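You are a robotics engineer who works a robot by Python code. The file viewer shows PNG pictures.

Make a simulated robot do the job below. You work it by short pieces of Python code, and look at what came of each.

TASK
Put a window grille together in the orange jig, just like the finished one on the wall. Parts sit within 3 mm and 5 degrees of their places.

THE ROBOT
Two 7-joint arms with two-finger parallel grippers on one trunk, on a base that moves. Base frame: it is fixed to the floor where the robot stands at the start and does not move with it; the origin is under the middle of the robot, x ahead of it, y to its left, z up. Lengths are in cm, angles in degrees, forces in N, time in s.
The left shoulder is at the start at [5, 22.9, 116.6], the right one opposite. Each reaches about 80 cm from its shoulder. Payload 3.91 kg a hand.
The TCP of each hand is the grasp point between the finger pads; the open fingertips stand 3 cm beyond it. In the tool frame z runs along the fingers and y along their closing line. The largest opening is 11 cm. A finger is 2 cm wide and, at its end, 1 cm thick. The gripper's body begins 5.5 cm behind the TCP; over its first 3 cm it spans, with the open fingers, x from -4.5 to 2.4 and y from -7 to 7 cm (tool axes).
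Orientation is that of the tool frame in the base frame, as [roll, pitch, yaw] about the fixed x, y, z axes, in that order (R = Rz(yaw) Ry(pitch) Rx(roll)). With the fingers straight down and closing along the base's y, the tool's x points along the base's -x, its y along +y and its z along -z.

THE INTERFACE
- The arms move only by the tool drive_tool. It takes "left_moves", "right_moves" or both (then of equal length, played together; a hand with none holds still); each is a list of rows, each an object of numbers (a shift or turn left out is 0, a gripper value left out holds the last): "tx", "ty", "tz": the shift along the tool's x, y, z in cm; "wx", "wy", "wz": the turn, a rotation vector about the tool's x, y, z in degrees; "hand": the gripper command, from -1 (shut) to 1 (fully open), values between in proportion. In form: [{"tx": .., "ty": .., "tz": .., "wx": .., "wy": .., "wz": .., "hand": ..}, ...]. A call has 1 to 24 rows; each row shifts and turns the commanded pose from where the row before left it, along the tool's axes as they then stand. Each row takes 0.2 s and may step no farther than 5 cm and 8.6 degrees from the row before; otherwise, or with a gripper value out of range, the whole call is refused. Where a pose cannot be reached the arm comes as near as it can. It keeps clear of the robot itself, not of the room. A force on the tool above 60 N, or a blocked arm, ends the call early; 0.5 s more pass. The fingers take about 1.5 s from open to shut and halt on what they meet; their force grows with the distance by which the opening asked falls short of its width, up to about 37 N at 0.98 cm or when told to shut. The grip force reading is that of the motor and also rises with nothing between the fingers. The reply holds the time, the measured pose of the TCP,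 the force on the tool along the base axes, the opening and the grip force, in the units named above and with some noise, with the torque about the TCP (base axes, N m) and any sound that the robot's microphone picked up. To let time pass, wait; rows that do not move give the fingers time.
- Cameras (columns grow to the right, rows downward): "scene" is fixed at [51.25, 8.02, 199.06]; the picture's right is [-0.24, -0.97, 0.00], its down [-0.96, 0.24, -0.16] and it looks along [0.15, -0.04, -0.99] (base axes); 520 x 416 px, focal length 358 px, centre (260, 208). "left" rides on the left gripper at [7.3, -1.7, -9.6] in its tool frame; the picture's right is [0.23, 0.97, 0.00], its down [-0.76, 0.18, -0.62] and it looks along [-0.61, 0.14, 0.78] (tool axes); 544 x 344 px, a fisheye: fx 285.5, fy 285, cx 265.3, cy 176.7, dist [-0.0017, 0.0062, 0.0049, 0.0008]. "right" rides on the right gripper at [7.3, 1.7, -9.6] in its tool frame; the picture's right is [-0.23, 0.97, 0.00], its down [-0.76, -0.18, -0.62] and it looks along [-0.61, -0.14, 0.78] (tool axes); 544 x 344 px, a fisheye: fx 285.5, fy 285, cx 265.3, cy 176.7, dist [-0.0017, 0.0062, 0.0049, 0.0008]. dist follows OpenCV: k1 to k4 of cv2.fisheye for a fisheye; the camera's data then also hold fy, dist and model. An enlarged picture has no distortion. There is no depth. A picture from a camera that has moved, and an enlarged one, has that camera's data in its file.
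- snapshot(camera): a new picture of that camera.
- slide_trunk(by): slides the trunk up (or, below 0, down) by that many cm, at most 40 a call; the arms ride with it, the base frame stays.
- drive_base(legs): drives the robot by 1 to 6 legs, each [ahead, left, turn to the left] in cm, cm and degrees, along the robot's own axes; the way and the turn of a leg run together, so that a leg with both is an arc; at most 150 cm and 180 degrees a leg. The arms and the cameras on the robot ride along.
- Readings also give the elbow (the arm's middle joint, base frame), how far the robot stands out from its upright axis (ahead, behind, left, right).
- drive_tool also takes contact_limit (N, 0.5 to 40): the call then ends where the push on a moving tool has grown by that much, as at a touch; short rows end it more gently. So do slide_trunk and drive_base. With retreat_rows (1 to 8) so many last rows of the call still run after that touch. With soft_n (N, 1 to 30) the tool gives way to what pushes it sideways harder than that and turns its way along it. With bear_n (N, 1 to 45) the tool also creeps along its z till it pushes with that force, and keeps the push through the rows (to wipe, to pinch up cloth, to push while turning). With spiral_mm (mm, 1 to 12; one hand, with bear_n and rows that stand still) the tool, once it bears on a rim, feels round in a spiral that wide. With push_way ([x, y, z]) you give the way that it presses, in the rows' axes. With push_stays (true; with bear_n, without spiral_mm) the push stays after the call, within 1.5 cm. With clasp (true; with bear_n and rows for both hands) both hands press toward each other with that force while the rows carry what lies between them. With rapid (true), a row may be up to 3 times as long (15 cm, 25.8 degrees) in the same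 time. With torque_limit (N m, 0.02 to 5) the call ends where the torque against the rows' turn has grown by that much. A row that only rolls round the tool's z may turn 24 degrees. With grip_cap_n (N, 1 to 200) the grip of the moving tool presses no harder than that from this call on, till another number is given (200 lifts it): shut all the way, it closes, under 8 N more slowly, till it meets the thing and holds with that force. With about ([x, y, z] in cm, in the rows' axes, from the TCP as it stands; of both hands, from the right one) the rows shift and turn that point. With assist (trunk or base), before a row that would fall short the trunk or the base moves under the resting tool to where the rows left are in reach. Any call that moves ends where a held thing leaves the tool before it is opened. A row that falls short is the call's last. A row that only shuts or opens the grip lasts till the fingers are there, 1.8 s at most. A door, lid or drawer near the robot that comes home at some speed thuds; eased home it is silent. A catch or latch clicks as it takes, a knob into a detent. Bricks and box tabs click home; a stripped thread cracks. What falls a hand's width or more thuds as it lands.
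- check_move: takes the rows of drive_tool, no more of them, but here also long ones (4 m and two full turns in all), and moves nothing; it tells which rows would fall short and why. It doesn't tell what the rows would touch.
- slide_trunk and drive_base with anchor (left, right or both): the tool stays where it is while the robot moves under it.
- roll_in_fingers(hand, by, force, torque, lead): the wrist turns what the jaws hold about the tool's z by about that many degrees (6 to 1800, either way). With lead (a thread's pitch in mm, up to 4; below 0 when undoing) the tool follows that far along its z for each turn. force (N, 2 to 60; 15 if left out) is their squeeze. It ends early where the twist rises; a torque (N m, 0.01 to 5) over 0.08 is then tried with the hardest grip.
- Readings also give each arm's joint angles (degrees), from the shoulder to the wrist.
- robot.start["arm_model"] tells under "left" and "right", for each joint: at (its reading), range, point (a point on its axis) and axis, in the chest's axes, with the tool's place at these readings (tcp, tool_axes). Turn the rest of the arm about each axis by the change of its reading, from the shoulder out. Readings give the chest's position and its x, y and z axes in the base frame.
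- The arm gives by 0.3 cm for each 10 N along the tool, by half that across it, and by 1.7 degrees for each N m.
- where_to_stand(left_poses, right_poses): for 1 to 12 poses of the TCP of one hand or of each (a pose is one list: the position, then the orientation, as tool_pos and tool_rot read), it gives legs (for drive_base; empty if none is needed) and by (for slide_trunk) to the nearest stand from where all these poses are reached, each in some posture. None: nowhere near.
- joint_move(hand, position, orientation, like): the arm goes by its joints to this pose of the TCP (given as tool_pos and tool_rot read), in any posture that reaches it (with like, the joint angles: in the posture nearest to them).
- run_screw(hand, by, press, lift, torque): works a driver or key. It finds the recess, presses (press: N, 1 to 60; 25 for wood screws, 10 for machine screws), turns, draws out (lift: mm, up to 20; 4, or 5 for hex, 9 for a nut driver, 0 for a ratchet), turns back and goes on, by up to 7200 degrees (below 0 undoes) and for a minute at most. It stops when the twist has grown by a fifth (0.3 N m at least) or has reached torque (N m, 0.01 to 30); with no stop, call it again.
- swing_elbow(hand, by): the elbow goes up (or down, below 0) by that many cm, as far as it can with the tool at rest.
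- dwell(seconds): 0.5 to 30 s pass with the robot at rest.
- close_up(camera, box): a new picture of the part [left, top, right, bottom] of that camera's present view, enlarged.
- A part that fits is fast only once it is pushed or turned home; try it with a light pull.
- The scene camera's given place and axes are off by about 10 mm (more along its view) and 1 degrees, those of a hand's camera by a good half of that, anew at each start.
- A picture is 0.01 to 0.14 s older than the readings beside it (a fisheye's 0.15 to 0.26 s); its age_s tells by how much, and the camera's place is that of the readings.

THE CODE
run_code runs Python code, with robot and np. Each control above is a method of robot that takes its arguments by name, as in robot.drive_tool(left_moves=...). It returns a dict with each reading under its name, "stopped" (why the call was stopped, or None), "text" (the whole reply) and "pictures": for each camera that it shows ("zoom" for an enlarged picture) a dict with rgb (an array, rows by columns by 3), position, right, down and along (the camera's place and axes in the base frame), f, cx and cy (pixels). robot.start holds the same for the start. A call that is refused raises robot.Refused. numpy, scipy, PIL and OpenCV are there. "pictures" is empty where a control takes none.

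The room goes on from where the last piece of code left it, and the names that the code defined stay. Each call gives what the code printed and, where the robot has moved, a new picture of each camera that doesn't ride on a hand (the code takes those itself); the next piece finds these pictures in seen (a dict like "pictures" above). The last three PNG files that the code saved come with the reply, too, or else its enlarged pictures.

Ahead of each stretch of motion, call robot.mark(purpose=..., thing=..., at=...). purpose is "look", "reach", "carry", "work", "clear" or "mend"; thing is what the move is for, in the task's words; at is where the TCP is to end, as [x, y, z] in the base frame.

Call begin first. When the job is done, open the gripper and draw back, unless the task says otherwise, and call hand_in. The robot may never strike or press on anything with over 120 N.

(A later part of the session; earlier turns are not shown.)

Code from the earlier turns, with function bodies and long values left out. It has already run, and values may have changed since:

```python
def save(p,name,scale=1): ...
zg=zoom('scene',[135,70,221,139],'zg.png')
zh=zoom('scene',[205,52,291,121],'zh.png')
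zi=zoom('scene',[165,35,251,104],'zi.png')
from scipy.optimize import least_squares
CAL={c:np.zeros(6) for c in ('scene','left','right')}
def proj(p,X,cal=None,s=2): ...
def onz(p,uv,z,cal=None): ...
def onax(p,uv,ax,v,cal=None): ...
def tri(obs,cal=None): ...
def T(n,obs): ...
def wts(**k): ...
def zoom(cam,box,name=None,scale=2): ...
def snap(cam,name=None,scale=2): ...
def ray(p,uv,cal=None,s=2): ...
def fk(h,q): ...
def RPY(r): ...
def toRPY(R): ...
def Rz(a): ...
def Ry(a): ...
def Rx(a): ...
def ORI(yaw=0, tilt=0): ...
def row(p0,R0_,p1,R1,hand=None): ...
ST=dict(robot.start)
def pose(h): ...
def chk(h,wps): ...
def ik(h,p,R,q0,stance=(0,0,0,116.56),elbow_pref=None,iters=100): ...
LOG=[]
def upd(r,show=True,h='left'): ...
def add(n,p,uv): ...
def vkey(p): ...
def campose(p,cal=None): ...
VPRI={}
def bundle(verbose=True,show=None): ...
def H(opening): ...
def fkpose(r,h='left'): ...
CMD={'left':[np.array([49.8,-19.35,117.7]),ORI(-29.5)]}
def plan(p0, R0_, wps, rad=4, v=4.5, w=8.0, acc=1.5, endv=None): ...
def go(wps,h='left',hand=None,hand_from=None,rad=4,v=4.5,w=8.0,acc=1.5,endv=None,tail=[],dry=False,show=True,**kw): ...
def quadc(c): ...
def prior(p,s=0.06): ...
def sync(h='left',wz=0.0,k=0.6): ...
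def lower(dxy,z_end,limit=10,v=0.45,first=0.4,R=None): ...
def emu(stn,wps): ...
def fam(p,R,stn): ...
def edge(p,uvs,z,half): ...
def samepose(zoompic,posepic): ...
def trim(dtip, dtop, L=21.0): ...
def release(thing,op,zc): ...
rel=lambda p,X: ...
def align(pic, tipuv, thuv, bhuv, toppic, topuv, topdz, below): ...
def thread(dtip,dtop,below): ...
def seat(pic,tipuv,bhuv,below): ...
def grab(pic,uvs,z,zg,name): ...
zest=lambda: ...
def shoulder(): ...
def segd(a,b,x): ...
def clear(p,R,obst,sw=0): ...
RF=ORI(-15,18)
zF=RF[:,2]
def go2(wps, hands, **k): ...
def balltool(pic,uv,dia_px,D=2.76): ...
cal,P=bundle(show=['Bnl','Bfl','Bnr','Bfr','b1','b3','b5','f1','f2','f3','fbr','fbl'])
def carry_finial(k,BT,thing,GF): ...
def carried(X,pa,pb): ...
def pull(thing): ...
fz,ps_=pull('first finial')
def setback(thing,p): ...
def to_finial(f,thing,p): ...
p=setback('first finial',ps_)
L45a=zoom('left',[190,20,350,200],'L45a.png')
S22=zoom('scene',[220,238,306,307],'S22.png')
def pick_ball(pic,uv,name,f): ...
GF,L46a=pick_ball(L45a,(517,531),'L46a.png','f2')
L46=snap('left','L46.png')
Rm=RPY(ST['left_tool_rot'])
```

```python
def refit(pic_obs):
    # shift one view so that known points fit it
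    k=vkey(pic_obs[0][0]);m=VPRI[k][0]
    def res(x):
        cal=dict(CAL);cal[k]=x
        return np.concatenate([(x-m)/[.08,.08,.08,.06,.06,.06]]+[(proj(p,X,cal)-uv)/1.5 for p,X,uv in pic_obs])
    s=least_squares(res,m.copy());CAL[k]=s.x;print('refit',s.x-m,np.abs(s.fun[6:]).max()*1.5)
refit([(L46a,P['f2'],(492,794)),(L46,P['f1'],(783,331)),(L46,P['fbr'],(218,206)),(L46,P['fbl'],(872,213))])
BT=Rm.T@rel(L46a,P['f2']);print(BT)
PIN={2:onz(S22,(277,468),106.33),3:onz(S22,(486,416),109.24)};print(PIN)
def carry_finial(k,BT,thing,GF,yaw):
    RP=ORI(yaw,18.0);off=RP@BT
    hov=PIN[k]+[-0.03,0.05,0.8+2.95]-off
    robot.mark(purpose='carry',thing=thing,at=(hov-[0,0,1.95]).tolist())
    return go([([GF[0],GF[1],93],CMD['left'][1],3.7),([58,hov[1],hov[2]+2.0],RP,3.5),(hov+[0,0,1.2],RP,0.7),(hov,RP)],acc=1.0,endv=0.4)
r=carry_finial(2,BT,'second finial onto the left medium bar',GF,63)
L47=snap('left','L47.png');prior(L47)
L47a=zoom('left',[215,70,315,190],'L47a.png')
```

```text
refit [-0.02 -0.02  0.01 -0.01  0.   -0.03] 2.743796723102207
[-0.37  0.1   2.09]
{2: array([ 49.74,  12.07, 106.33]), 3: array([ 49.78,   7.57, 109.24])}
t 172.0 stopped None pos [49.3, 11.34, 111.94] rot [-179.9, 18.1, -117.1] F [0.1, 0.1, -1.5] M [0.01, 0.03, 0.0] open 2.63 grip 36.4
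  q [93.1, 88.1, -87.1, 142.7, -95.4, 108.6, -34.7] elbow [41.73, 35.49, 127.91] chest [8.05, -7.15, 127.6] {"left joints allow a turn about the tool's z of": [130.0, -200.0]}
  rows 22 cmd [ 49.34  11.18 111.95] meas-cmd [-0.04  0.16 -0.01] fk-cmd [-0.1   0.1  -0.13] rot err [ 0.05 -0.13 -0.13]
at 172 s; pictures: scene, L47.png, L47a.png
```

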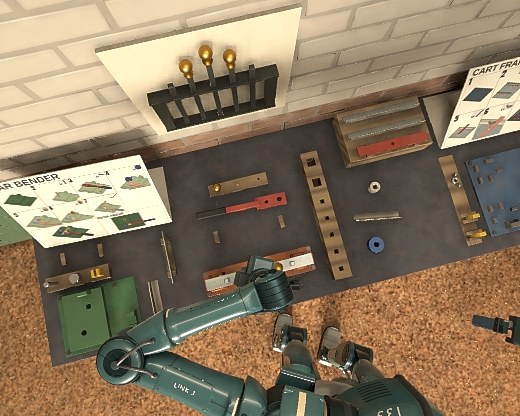

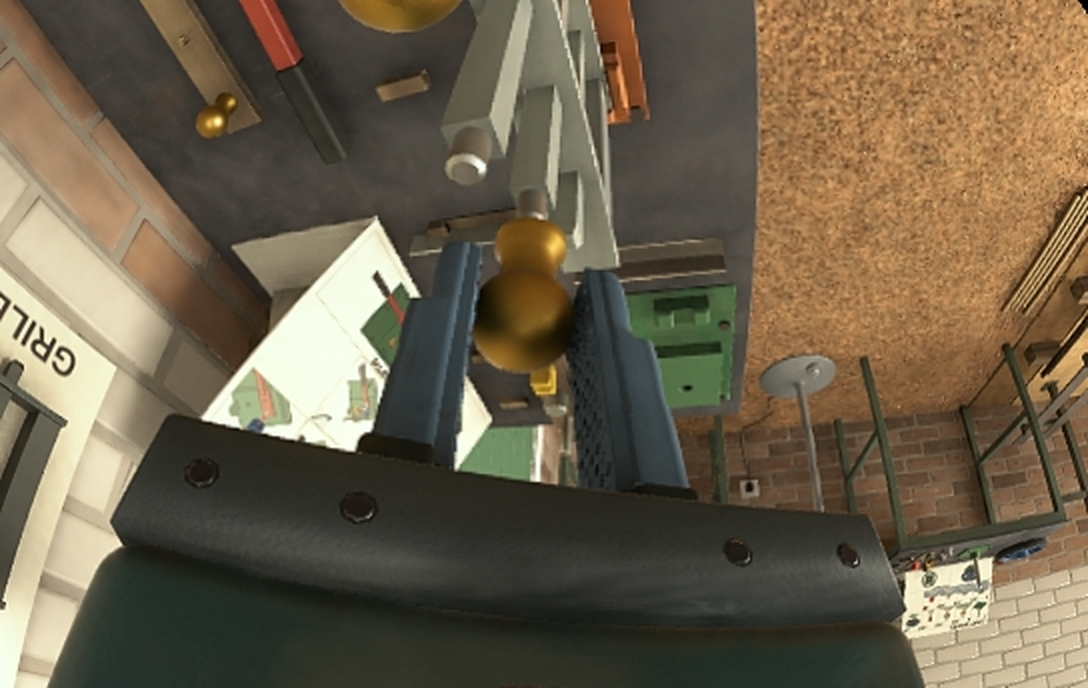

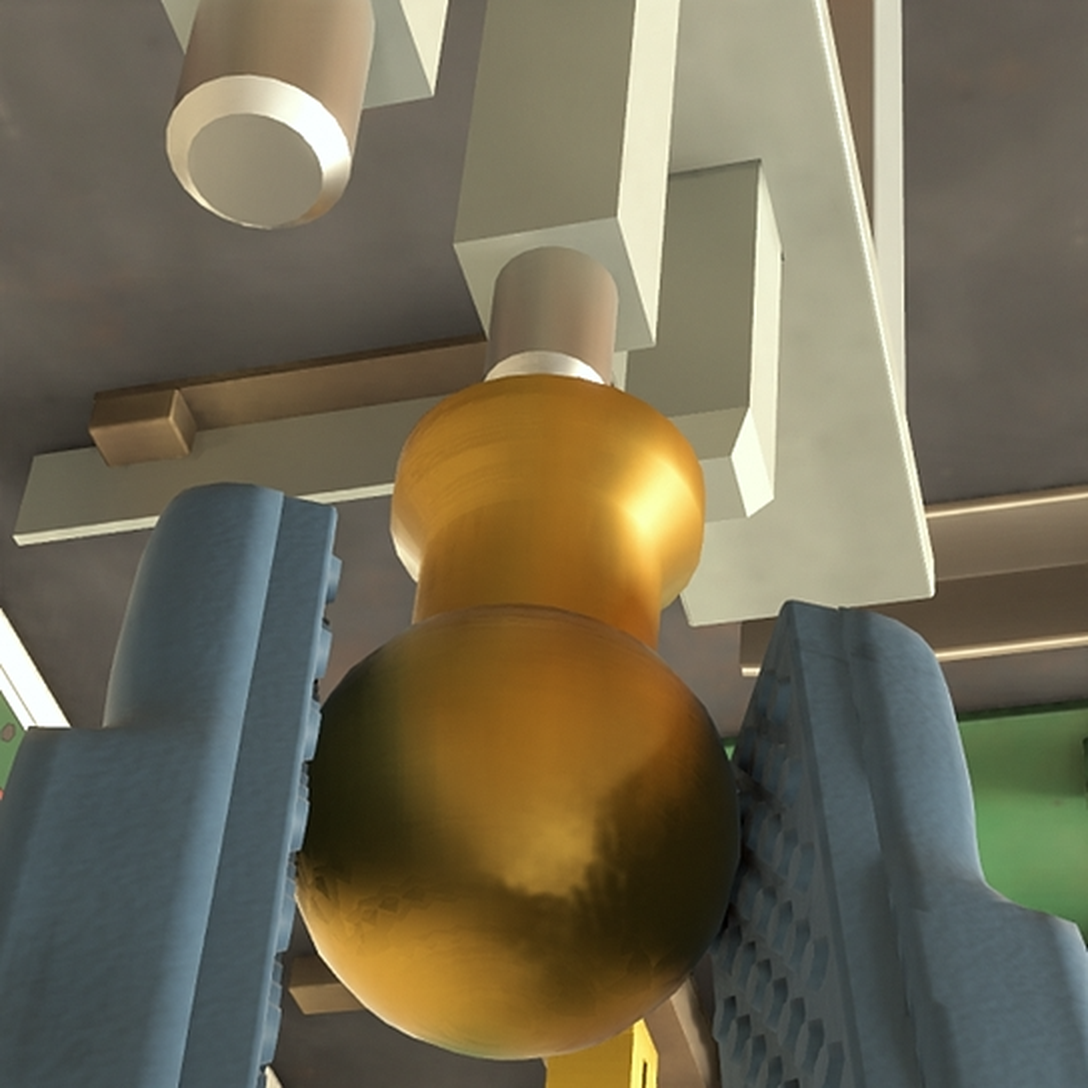

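```python
def set_finial(pic,corners,zs,f,pickpic):
    c=np.array([onz(pic,uv,zs) for uv in corners]);pin=(c[0]+c[2])/2
    foot=carried(P[f]-[0,0,2.95],pickpic,pic);e=pin-foot
    print('pin',pin,np.linalg.norm(c[0]-c[1]),np.linalg.norm(c[2]-c[1]),'foot',foot,'e',e,proj(pic,carried(P[f],pickpic,pic)))
    assert np.abs(e[:2]).max()<0.4
    zf=zest()+e[2];r=lower(e[:2],zf-0.45,6,v=0.3);print('expected z',zf);return r,zf
r,zf_=set_finial(L47a,[(454,244),(617,217),(655,344)],105.19,'f2',L46a)
L48a=zoom('left',[215,70,315,190],'L48a.png')
```

```text
pin [ 49.85  12.11 105.19] 1.188249991464349 1.1721734193894529 foot [ 49.74  12.14 107.07] e [ 0.11 -0.03 -1.88] [519.06 833.2 ]
stopped: stopped in row 9 (left hand): the force on the tool changed by as much pos [49.42, 11.25, 110.16] fk [ 49.38  11.3  110.01] rot [-179.8, 18.1, -117.1] F [0.3, 0.3, -2.8] M [0.03, -0.02, -0.02] open 2.63 [('heard', 'snap')]
expected z 110.03300270100182
at 174 s; pictures: scene, L48a.png
```

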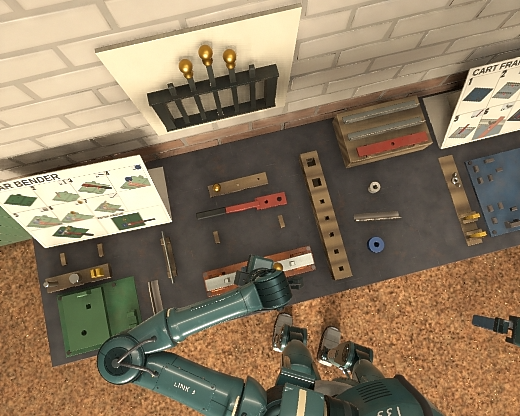

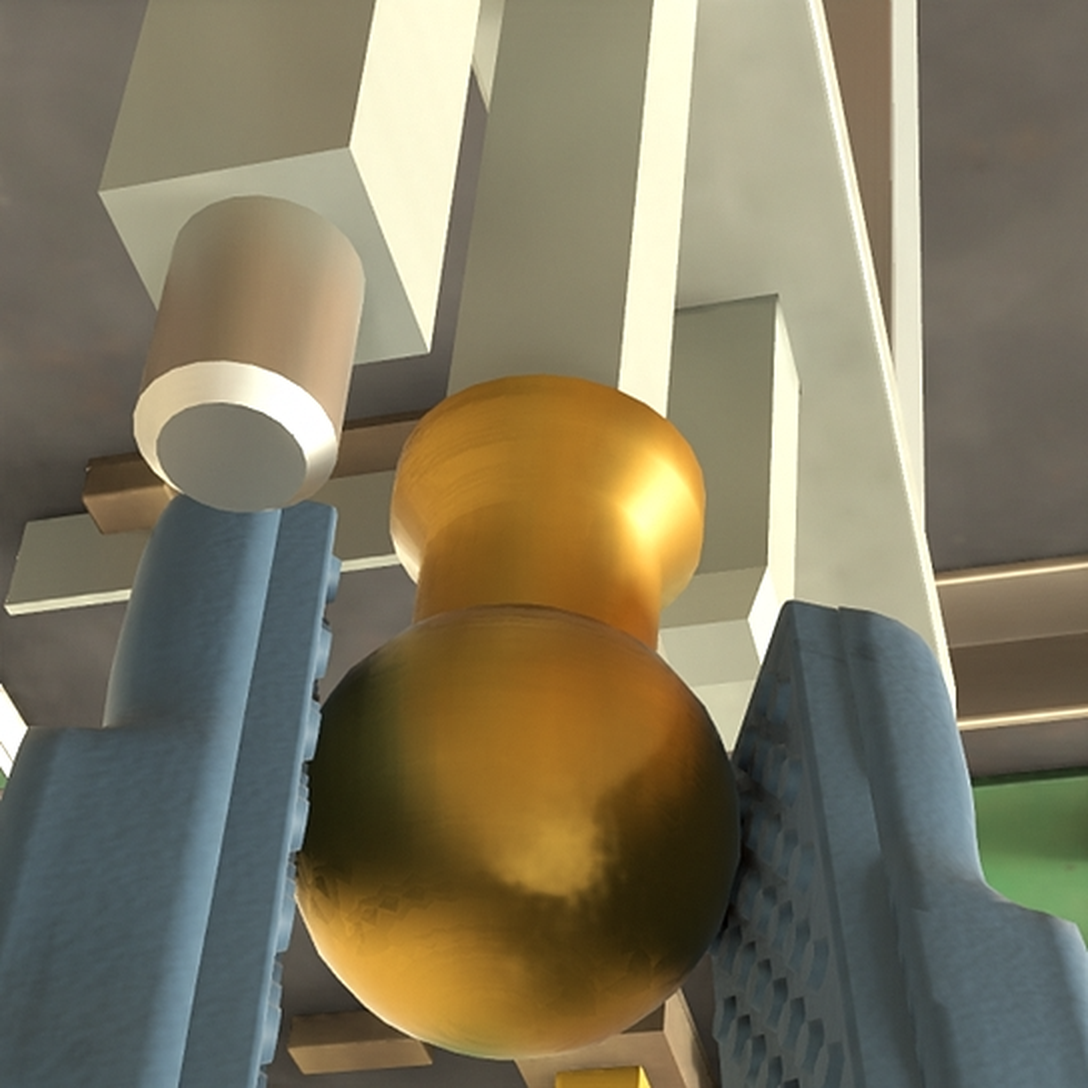

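```python
fz,ps_=pull('second finial');assert fz<-2.8
p=setback('second finial',ps_)
r=to_finial('f1','third brass finial',p)
L49a=zoom('left',[190,20,350,200],'L49a.png');prior(L49a)
S23=zoom('scene',[220,238,306,307],'S23.png')
```

```text
pull [49.33, 11.33, 110.35] [-0.1, 0.08, -3.82] None
down [49.42, 11.24, 110.16] [-0.8, 0.9, 4.0]
t 181.3 stopped None pos [78.76, 14.96, 89.54] rot [-180.0, 18.1, 165.0] F [-1.0, 0.9, -0.3] M [-0.03, 0.02, -0.01] open 4.57 grip 0.0
  q [67.4, 65.6, -96.4, 65.2, -93.1, 44.2, -162.3] elbow [48.94, 27.31, 121.84] chest [8.02, -7.19, 127.69] {"left joints allow a turn about the tool's z of": [10.0, -330.0]}
  rows 18 cmd [78.64 14.9  89.44] meas-cmd [0.12 0.06 0.1 ] fk-cmd [ 0.02 -0.16  0.17] rot err [-0.03 -0.1  -0.  ]
at 181 s; pictures: scene, L49a.png, S23.png
```

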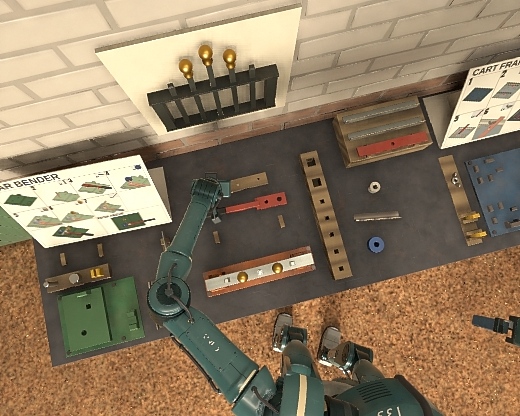

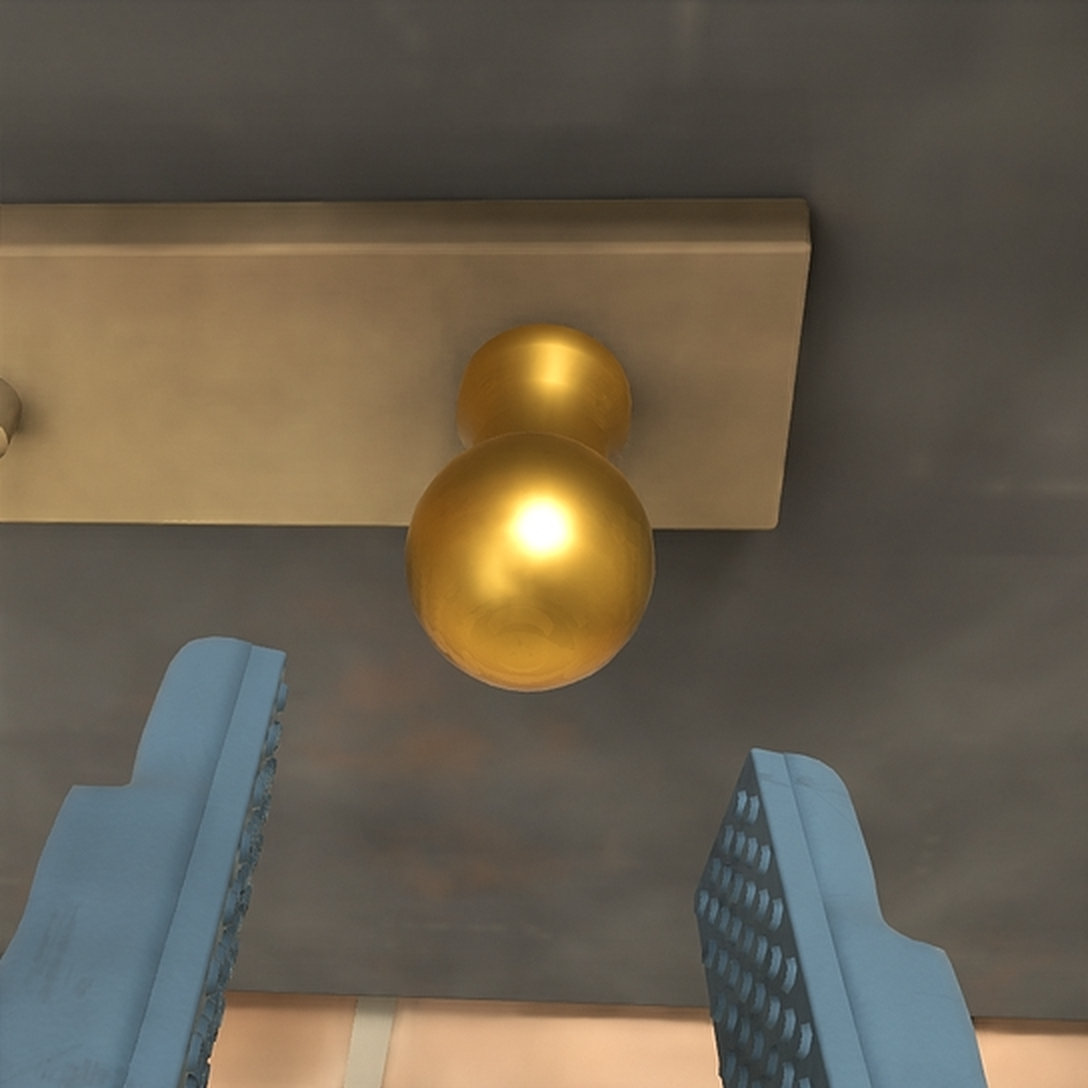

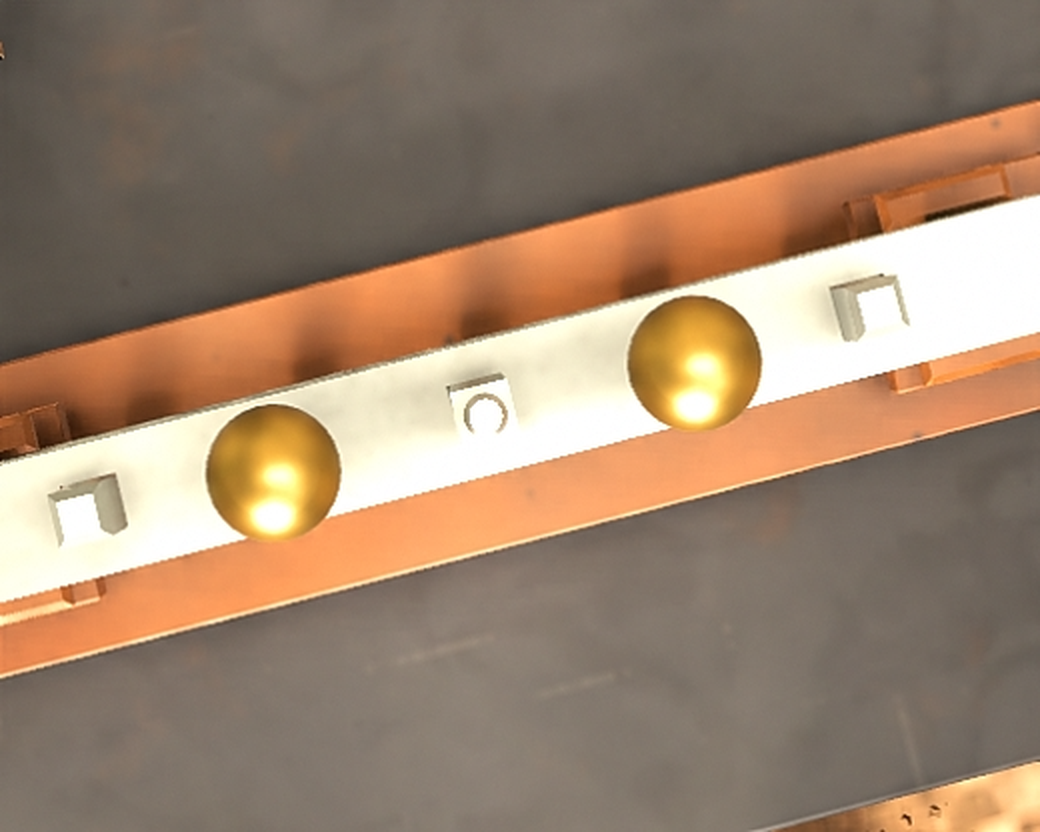

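```python
CMD['left'][0]=CMD['left'][0]+[0.05,0,0.08];prior(L49a)
GF,L50a=pick_ball(L49a,(530,562),'L50a.png','f1')
L50=snap('left','L50.png');Rm=RPY(ST['left_tool_rot'])
```

```text
ball [79.31 14.78 83.63] [79.21 14.7  83.63] goal [78.55 14.9  85.44]
t 183.3 stopped None pos [78.62, 14.87, 85.5] rot [-179.9, 18.1, 165.1] F [-0.6, 0.3, 0.4] M [0.0, -0.02, 0.02] open 2.64 grip 37.2
  q [62.2, 61.2, -96.2, 58.6, -90.7, 39.4, -164.9] elbow [49.46, 25.45, 119.98] chest [8.02, -7.19, 127.69] {"left joints allow a turn about the tool's z of": [0.0, -330.0]}
  rows 6 cmd [78.55 14.9  85.44] meas-cmd [ 0.07 -0.03  0.06] fk-cmd [ 0.01 -0.13 -0.02] rot err [-0.12 -0.07  0.07]
at 183 s; pictures: scene, L50a.png, L50.png
```

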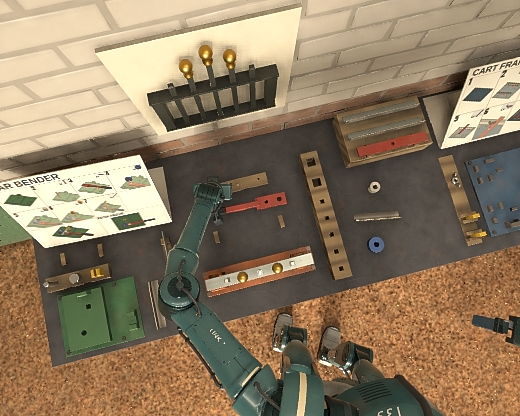

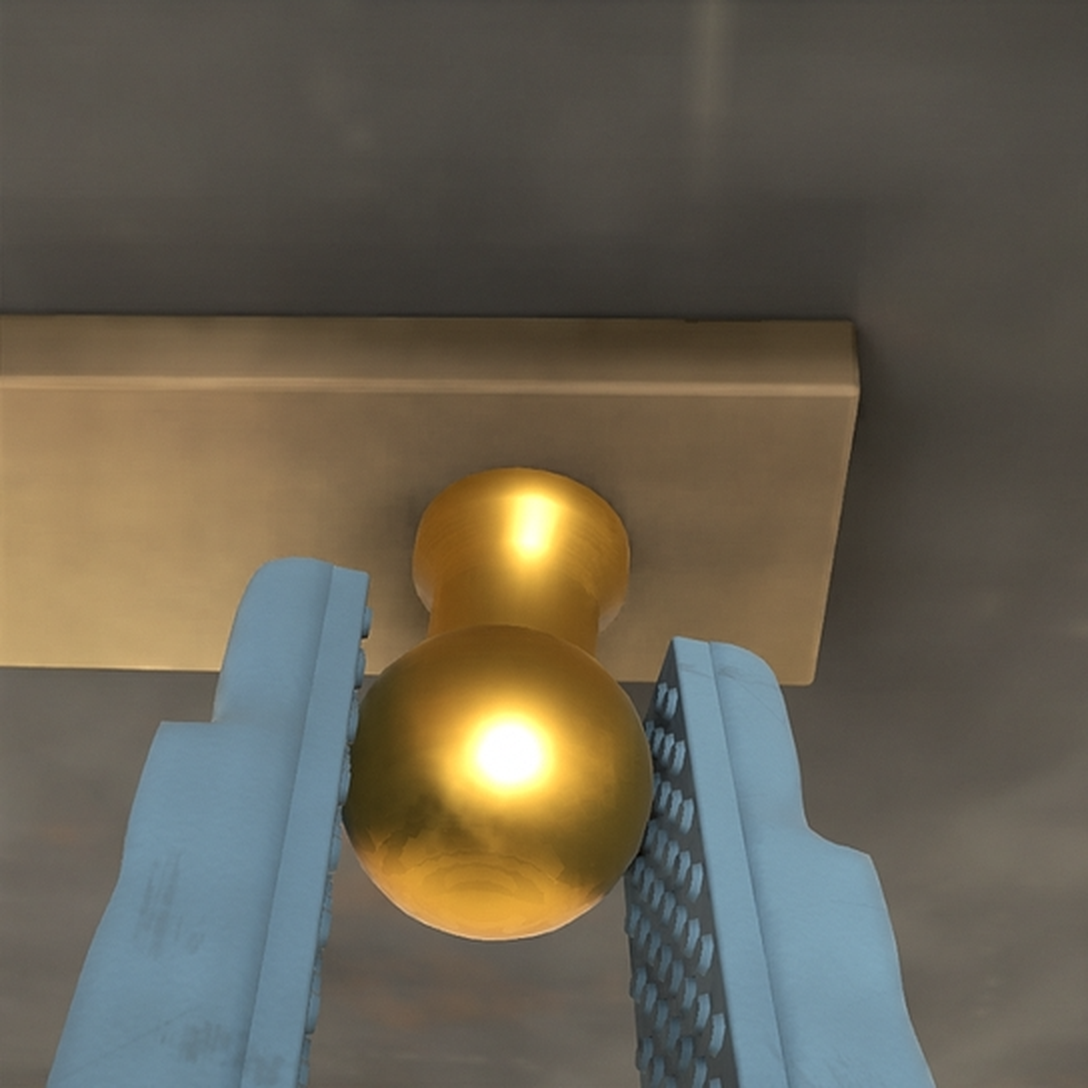

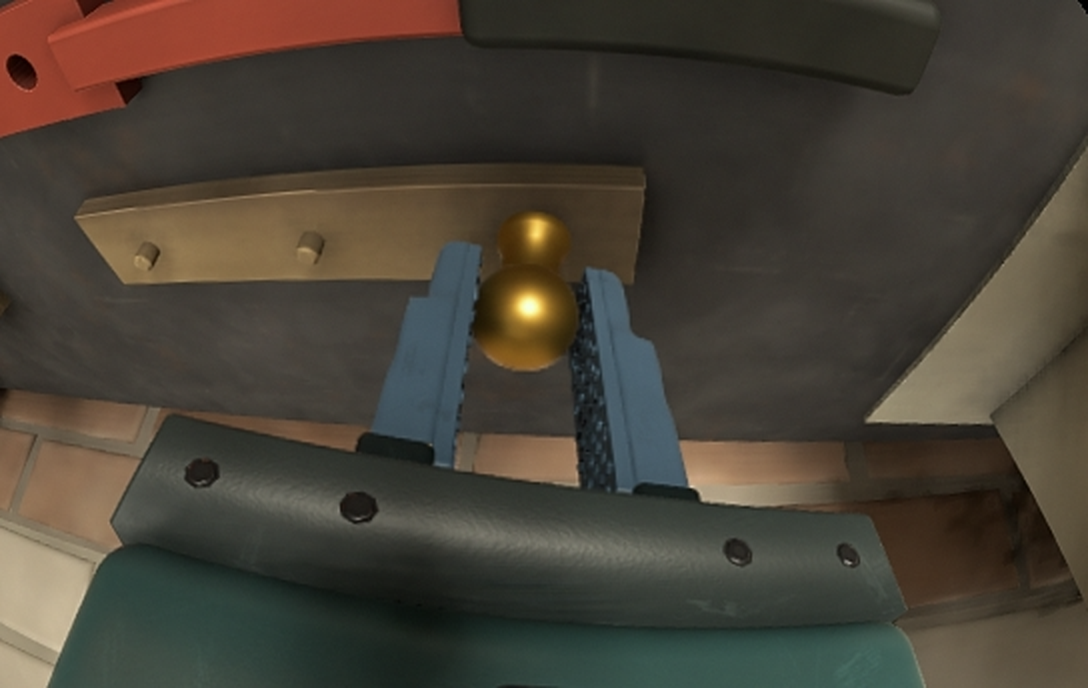

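```python
refit([(L50a,P['f1'],(498,783)),(L50,P['fbr'],(74,218)),(L50a,P['fbl'],(860,391))])
BT=Rm.T@rel(L50a,P['f1']);print(BT)
r=carry_finial(3,BT,'third finial onto the long bar',GF,55)
L51=snap('left','L51.png');prior(L51)
L51a=zoom('left',[215,70,315,190],'L51a.png')
```

```text
refit [-0.03 -0.07 -0.08 -0.07  0.02  0.02] 4.506699106227245
[-0.05  0.11  1.86]
t 187.9 stopped None pos [49.47, 7.09, 114.72] rot [-179.8, 17.9, -125.1] F [0.0, 0.4, -1.1] M [0.01, 0.02, 0.02] open 2.64 grip 37.0
  q [94.0, 77.9, -81.2, 141.1, -89.8, 112.2, -34.2] elbow [46.0, 31.87, 128.54] chest [8.02, -7.19, 127.72] {"left joints allow a turn about the tool's z of": [130.0, -200.0]}
  rows 21 cmd [ 49.48   7.05 114.74] meas-cmd [-0.01  0.04 -0.02] fk-cmd [-0.16 -0.06 -0.05] rot err [-0.19 -0.1  -0.16]
at 188 s; pictures: scene, L51.png, L51a.png
```

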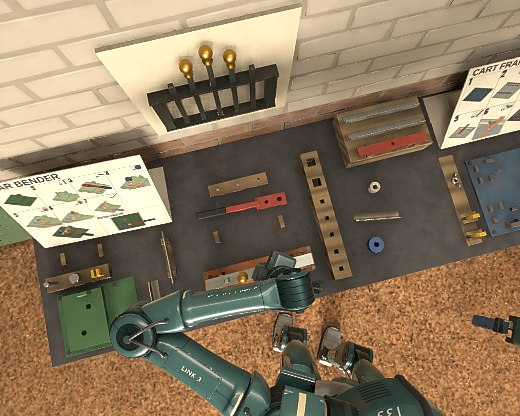

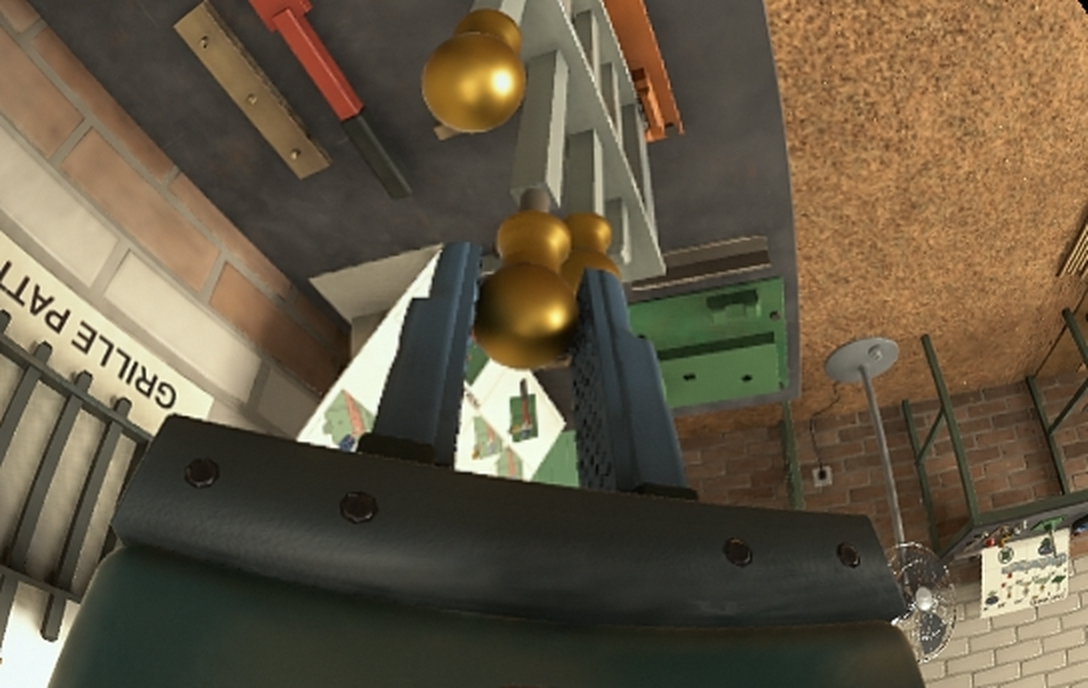

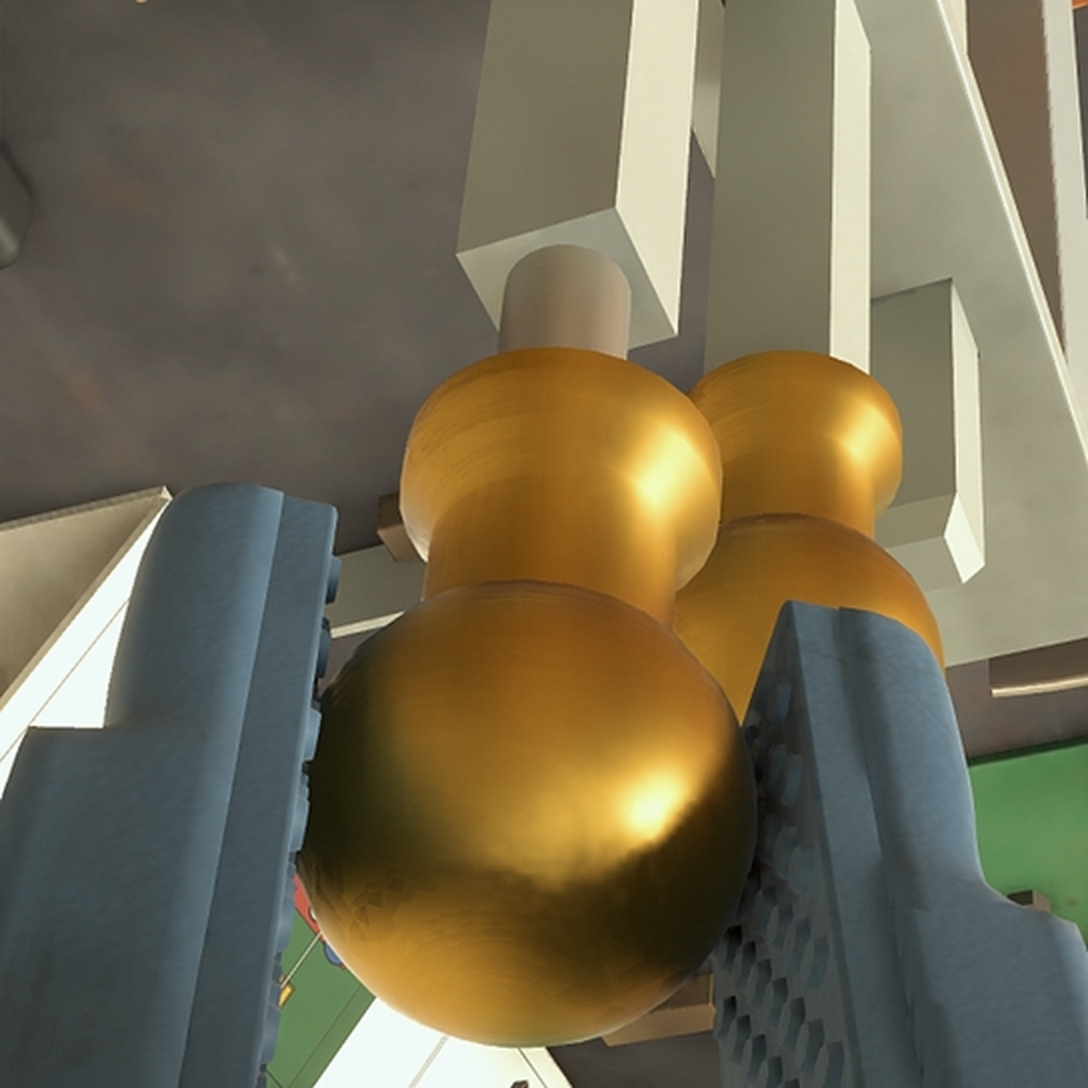

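```python
r,zf_=set_finial(L51a,[(456,255),(615,207),(678,334)],108.1,'f1',L50a)
L52a=zoom('left',[215,70,315,190],'L52a.png')
```

```text
pin [ 49.91   7.67 108.1 ] 1.208569520739867 1.1929437055694692 foot [ 49.73   7.56 109.98] e [ 0.18  0.11 -1.88] [532.92 820.75]
stopped: stopped in row 9 (left hand): the force on the tool changed by as much pos [49.59, 7.14, 112.91] fk [ 49.54   7.16 112.92] rot [-179.5, 17.9, -125.0] F [-0.3, 1.1, 1.2] M [-0.04, -0.11, 0.0] open 2.64 [('heard', 'snap')]
expected z 112.84284747424174
at 190 s; pictures: scene, L52a.png
```

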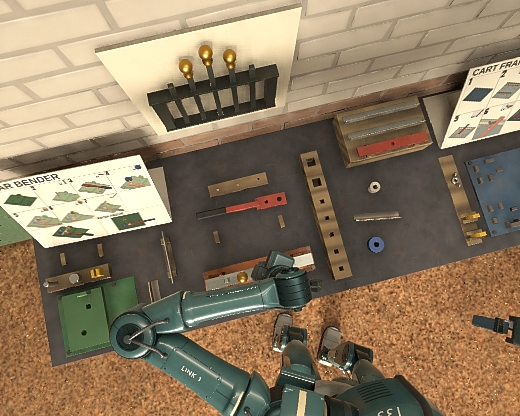

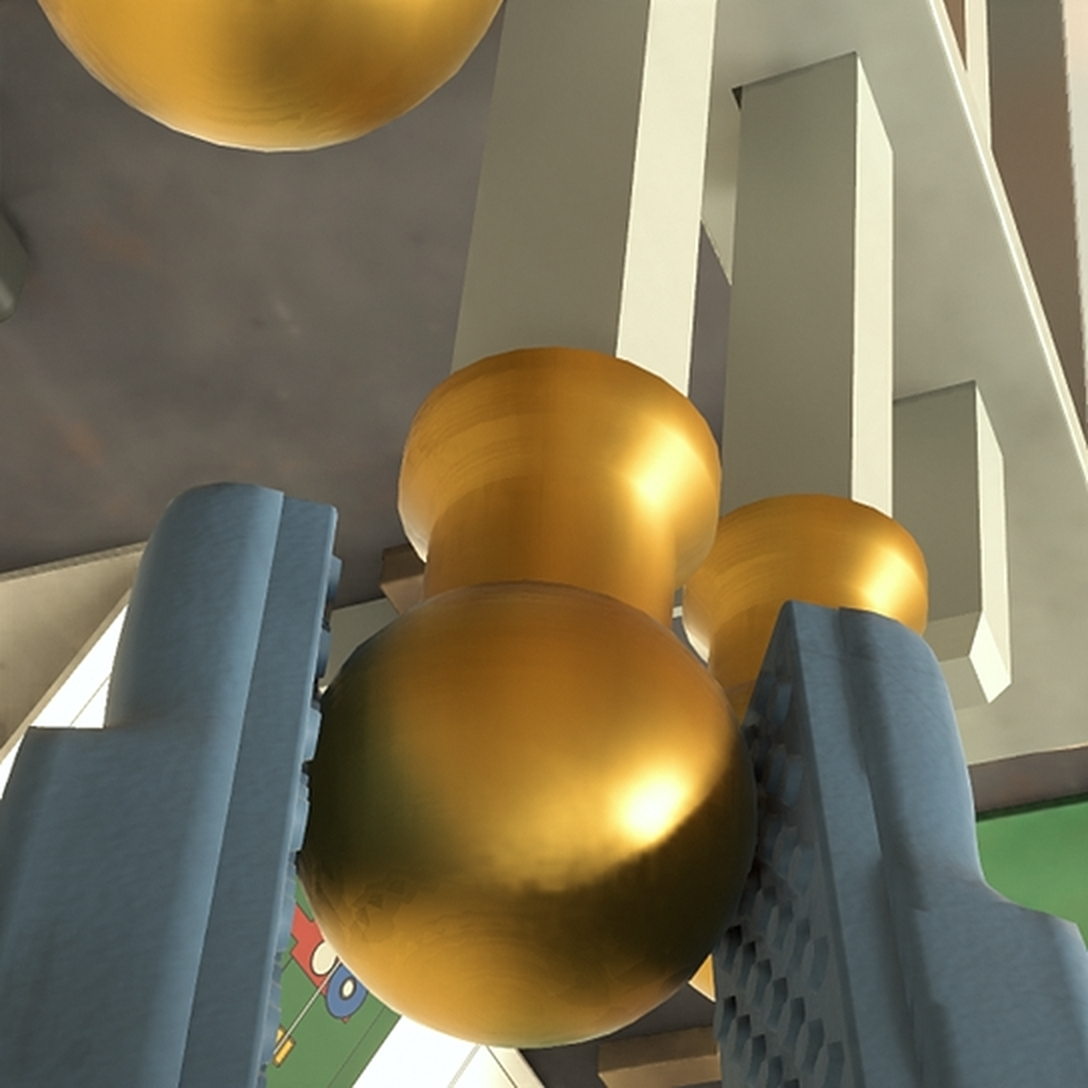

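```python
fz,ps_=pull('third finial');assert fz<-2.8
p=setback('third finial',ps_+[0,0,0.05])
robot.mark(purpose='clear',thing='finished window grille',at=[39,-10,120])
r=go2([([p[0],p[1],p[2]+6],CMD['left'][1],2.2),([39,-10,120],ORI(45,14))],(0.5,1))
L53=snap('left','L53.png');prior(L53)
S24=zoom('scene',[195,222,325,326],'S24.png')
R5=zoom('right',[440,0,544,100],'R5.png')
```

```text
pull [49.53, 7.29, 113.08] [-0.26, -0.25, -3.74] None
down [49.61, 7.26, 112.97] [0.1, -0.1, 1.1]
t 194.9 stopped None pos [38.87, -9.86, 120.16] rot [-179.8, 14.1, -134.9] F [0.5, -0.1, -0.6] M [0.0, -0.01, -0.01] open 10.93 grip 0.0
  q [115.9, 33.6, -89.5, 132.1, -66.0, 100.6, -7.6] elbow [52.26, 11.7, 139.53] chest [8.01, -7.2, 127.69] {"left joints allow a turn about the tool's z of": [170.0, -210.0]}
at 195 s; pictures: scene, L53.png, S24.png, R5.png
```

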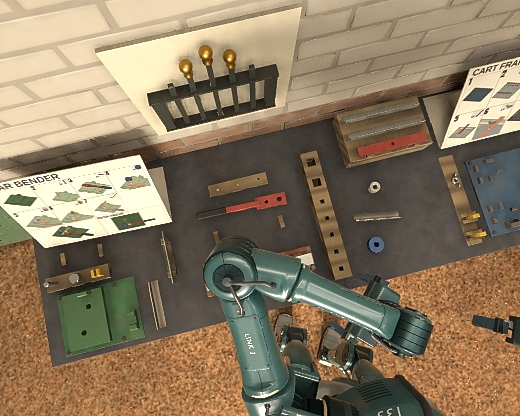

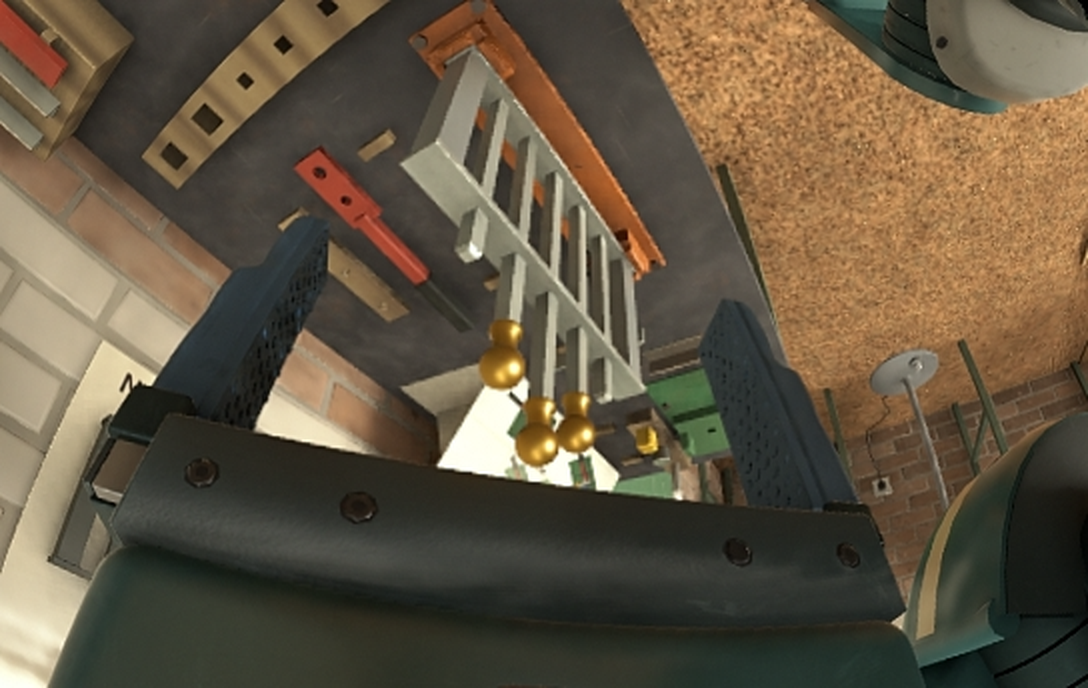

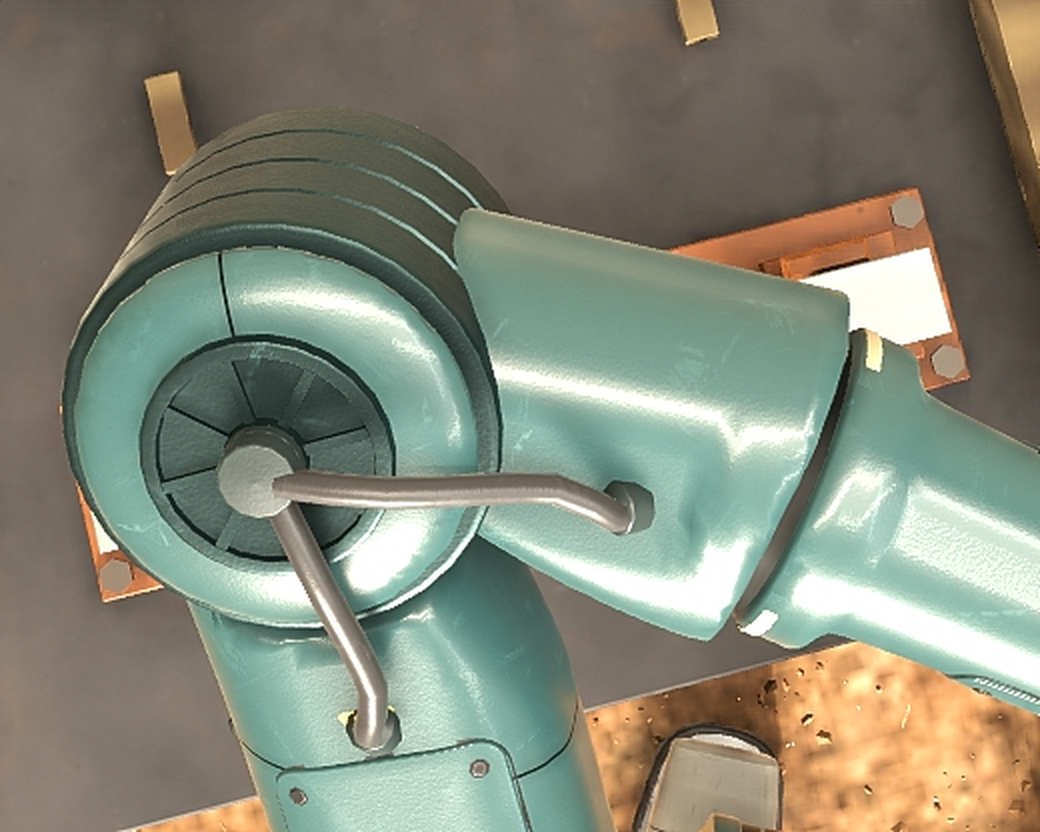

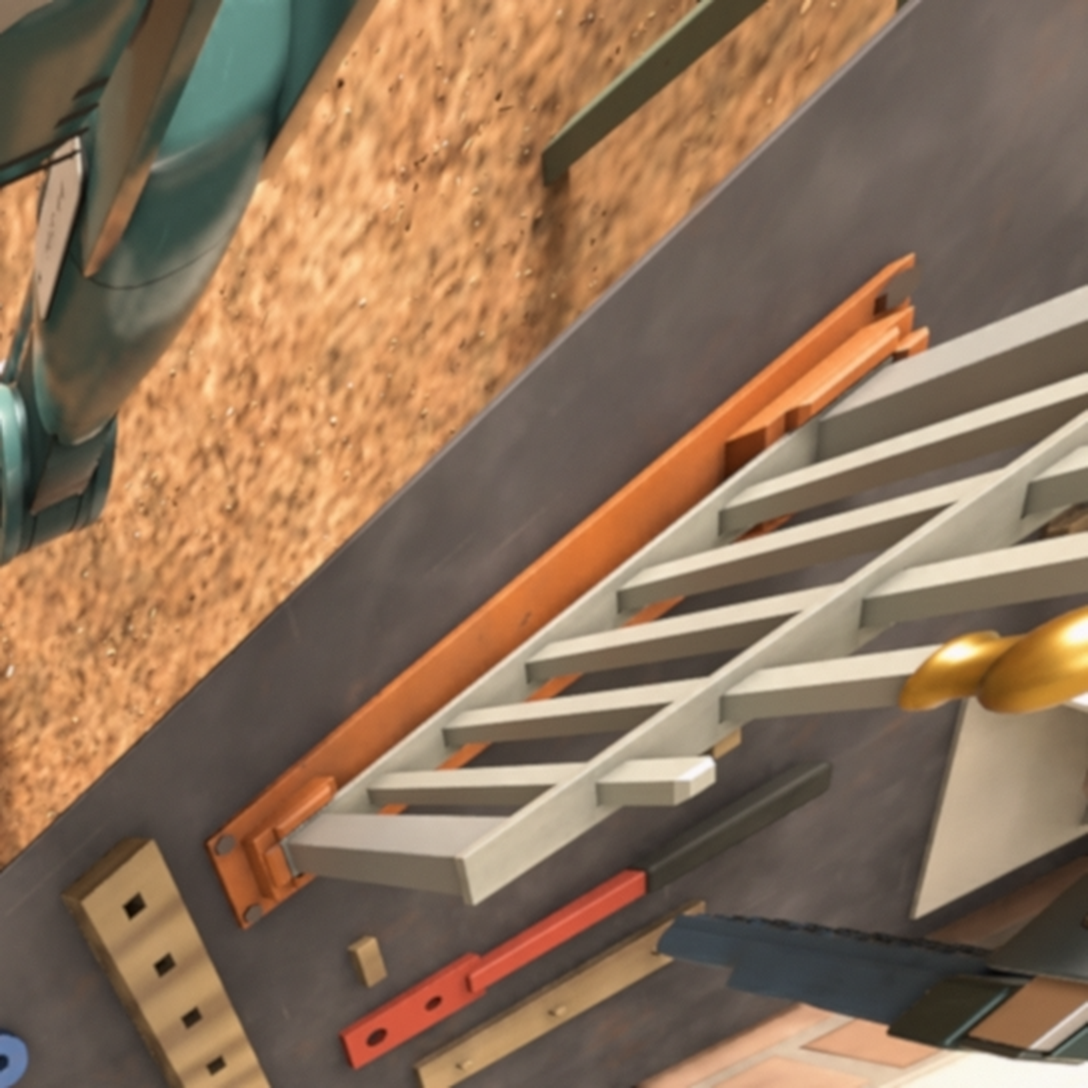

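```python
L53a=zoom('left',[185,65,345,240],'L53a.png')
for nm,uv,x in [('ball R',(502,367),49.79),('ball M',(537,444),49.78),('ball L',(575,434),49.75),('short R top',(468,254),49.88),('rail near-right top',(435,143),48.4),('rail near-left top',(644,391),48.25)]:
    print(nm,onax(L53,uv,0,x))
from scipy.optimize import brentq
xf=brentq(lambda x:np.linalg.norm(onax(zg,(178,428),0,x)-onax(zh,(896,281),0,x))-30,88,96)
a=onax(zg,(178,428),0,xf);b=onax(zh,(896,281),0,xf);print('model rail',a,b,onax(zg,(388,738),0,xf),onax(zh,(853,647),0,xf))
for nm,p_,uv in [('short L',zg,(427,181)),('ball L',zi,(251,378)),('ball M',zi,(491,211)),('ball R',zi,(781,256)),('short R',zh,(563,172))]:
    X=onax(p_,uv,0,xf+1.5);print(nm,round(X[1]-(a[1]+b[1])/2,2),round(X[2]-np.interp(X[1],[b[1],a[1]],[b[2],a[2]]),2))
print([ (l.get('t'),l['heard']) for l in LOG if 'heard' in l])
S25=snap('scene','S25.png')
```

```text
ball R [ 49.79   3.04 108.1 ]
ball M [ 49.78   7.28 111.21]
ball L [ 49.75  11.99 108.12]
short R top [ 49.88  -1.44 102.43]
rail near-right top [48.4  -7.54 99.15]
rail near-left top [48.25 22.09 98.97]
model rail [ 91.82  22.72 122.44] [ 91.82  -7.28 122.67] [ 91.82  22.72 106.86] [ 91.82  -7.23 107.04]
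short L 9.03 3.78
ball L 4.53 9.25
ball M -0.0 12.25
ball R -4.52 9.25
short R -8.97 3.75
[(159.1, 'snap'), (174.5, 'snap'), (190.2, 'snap')]
at 195 s; pictures: L53a.png, S25.png
```

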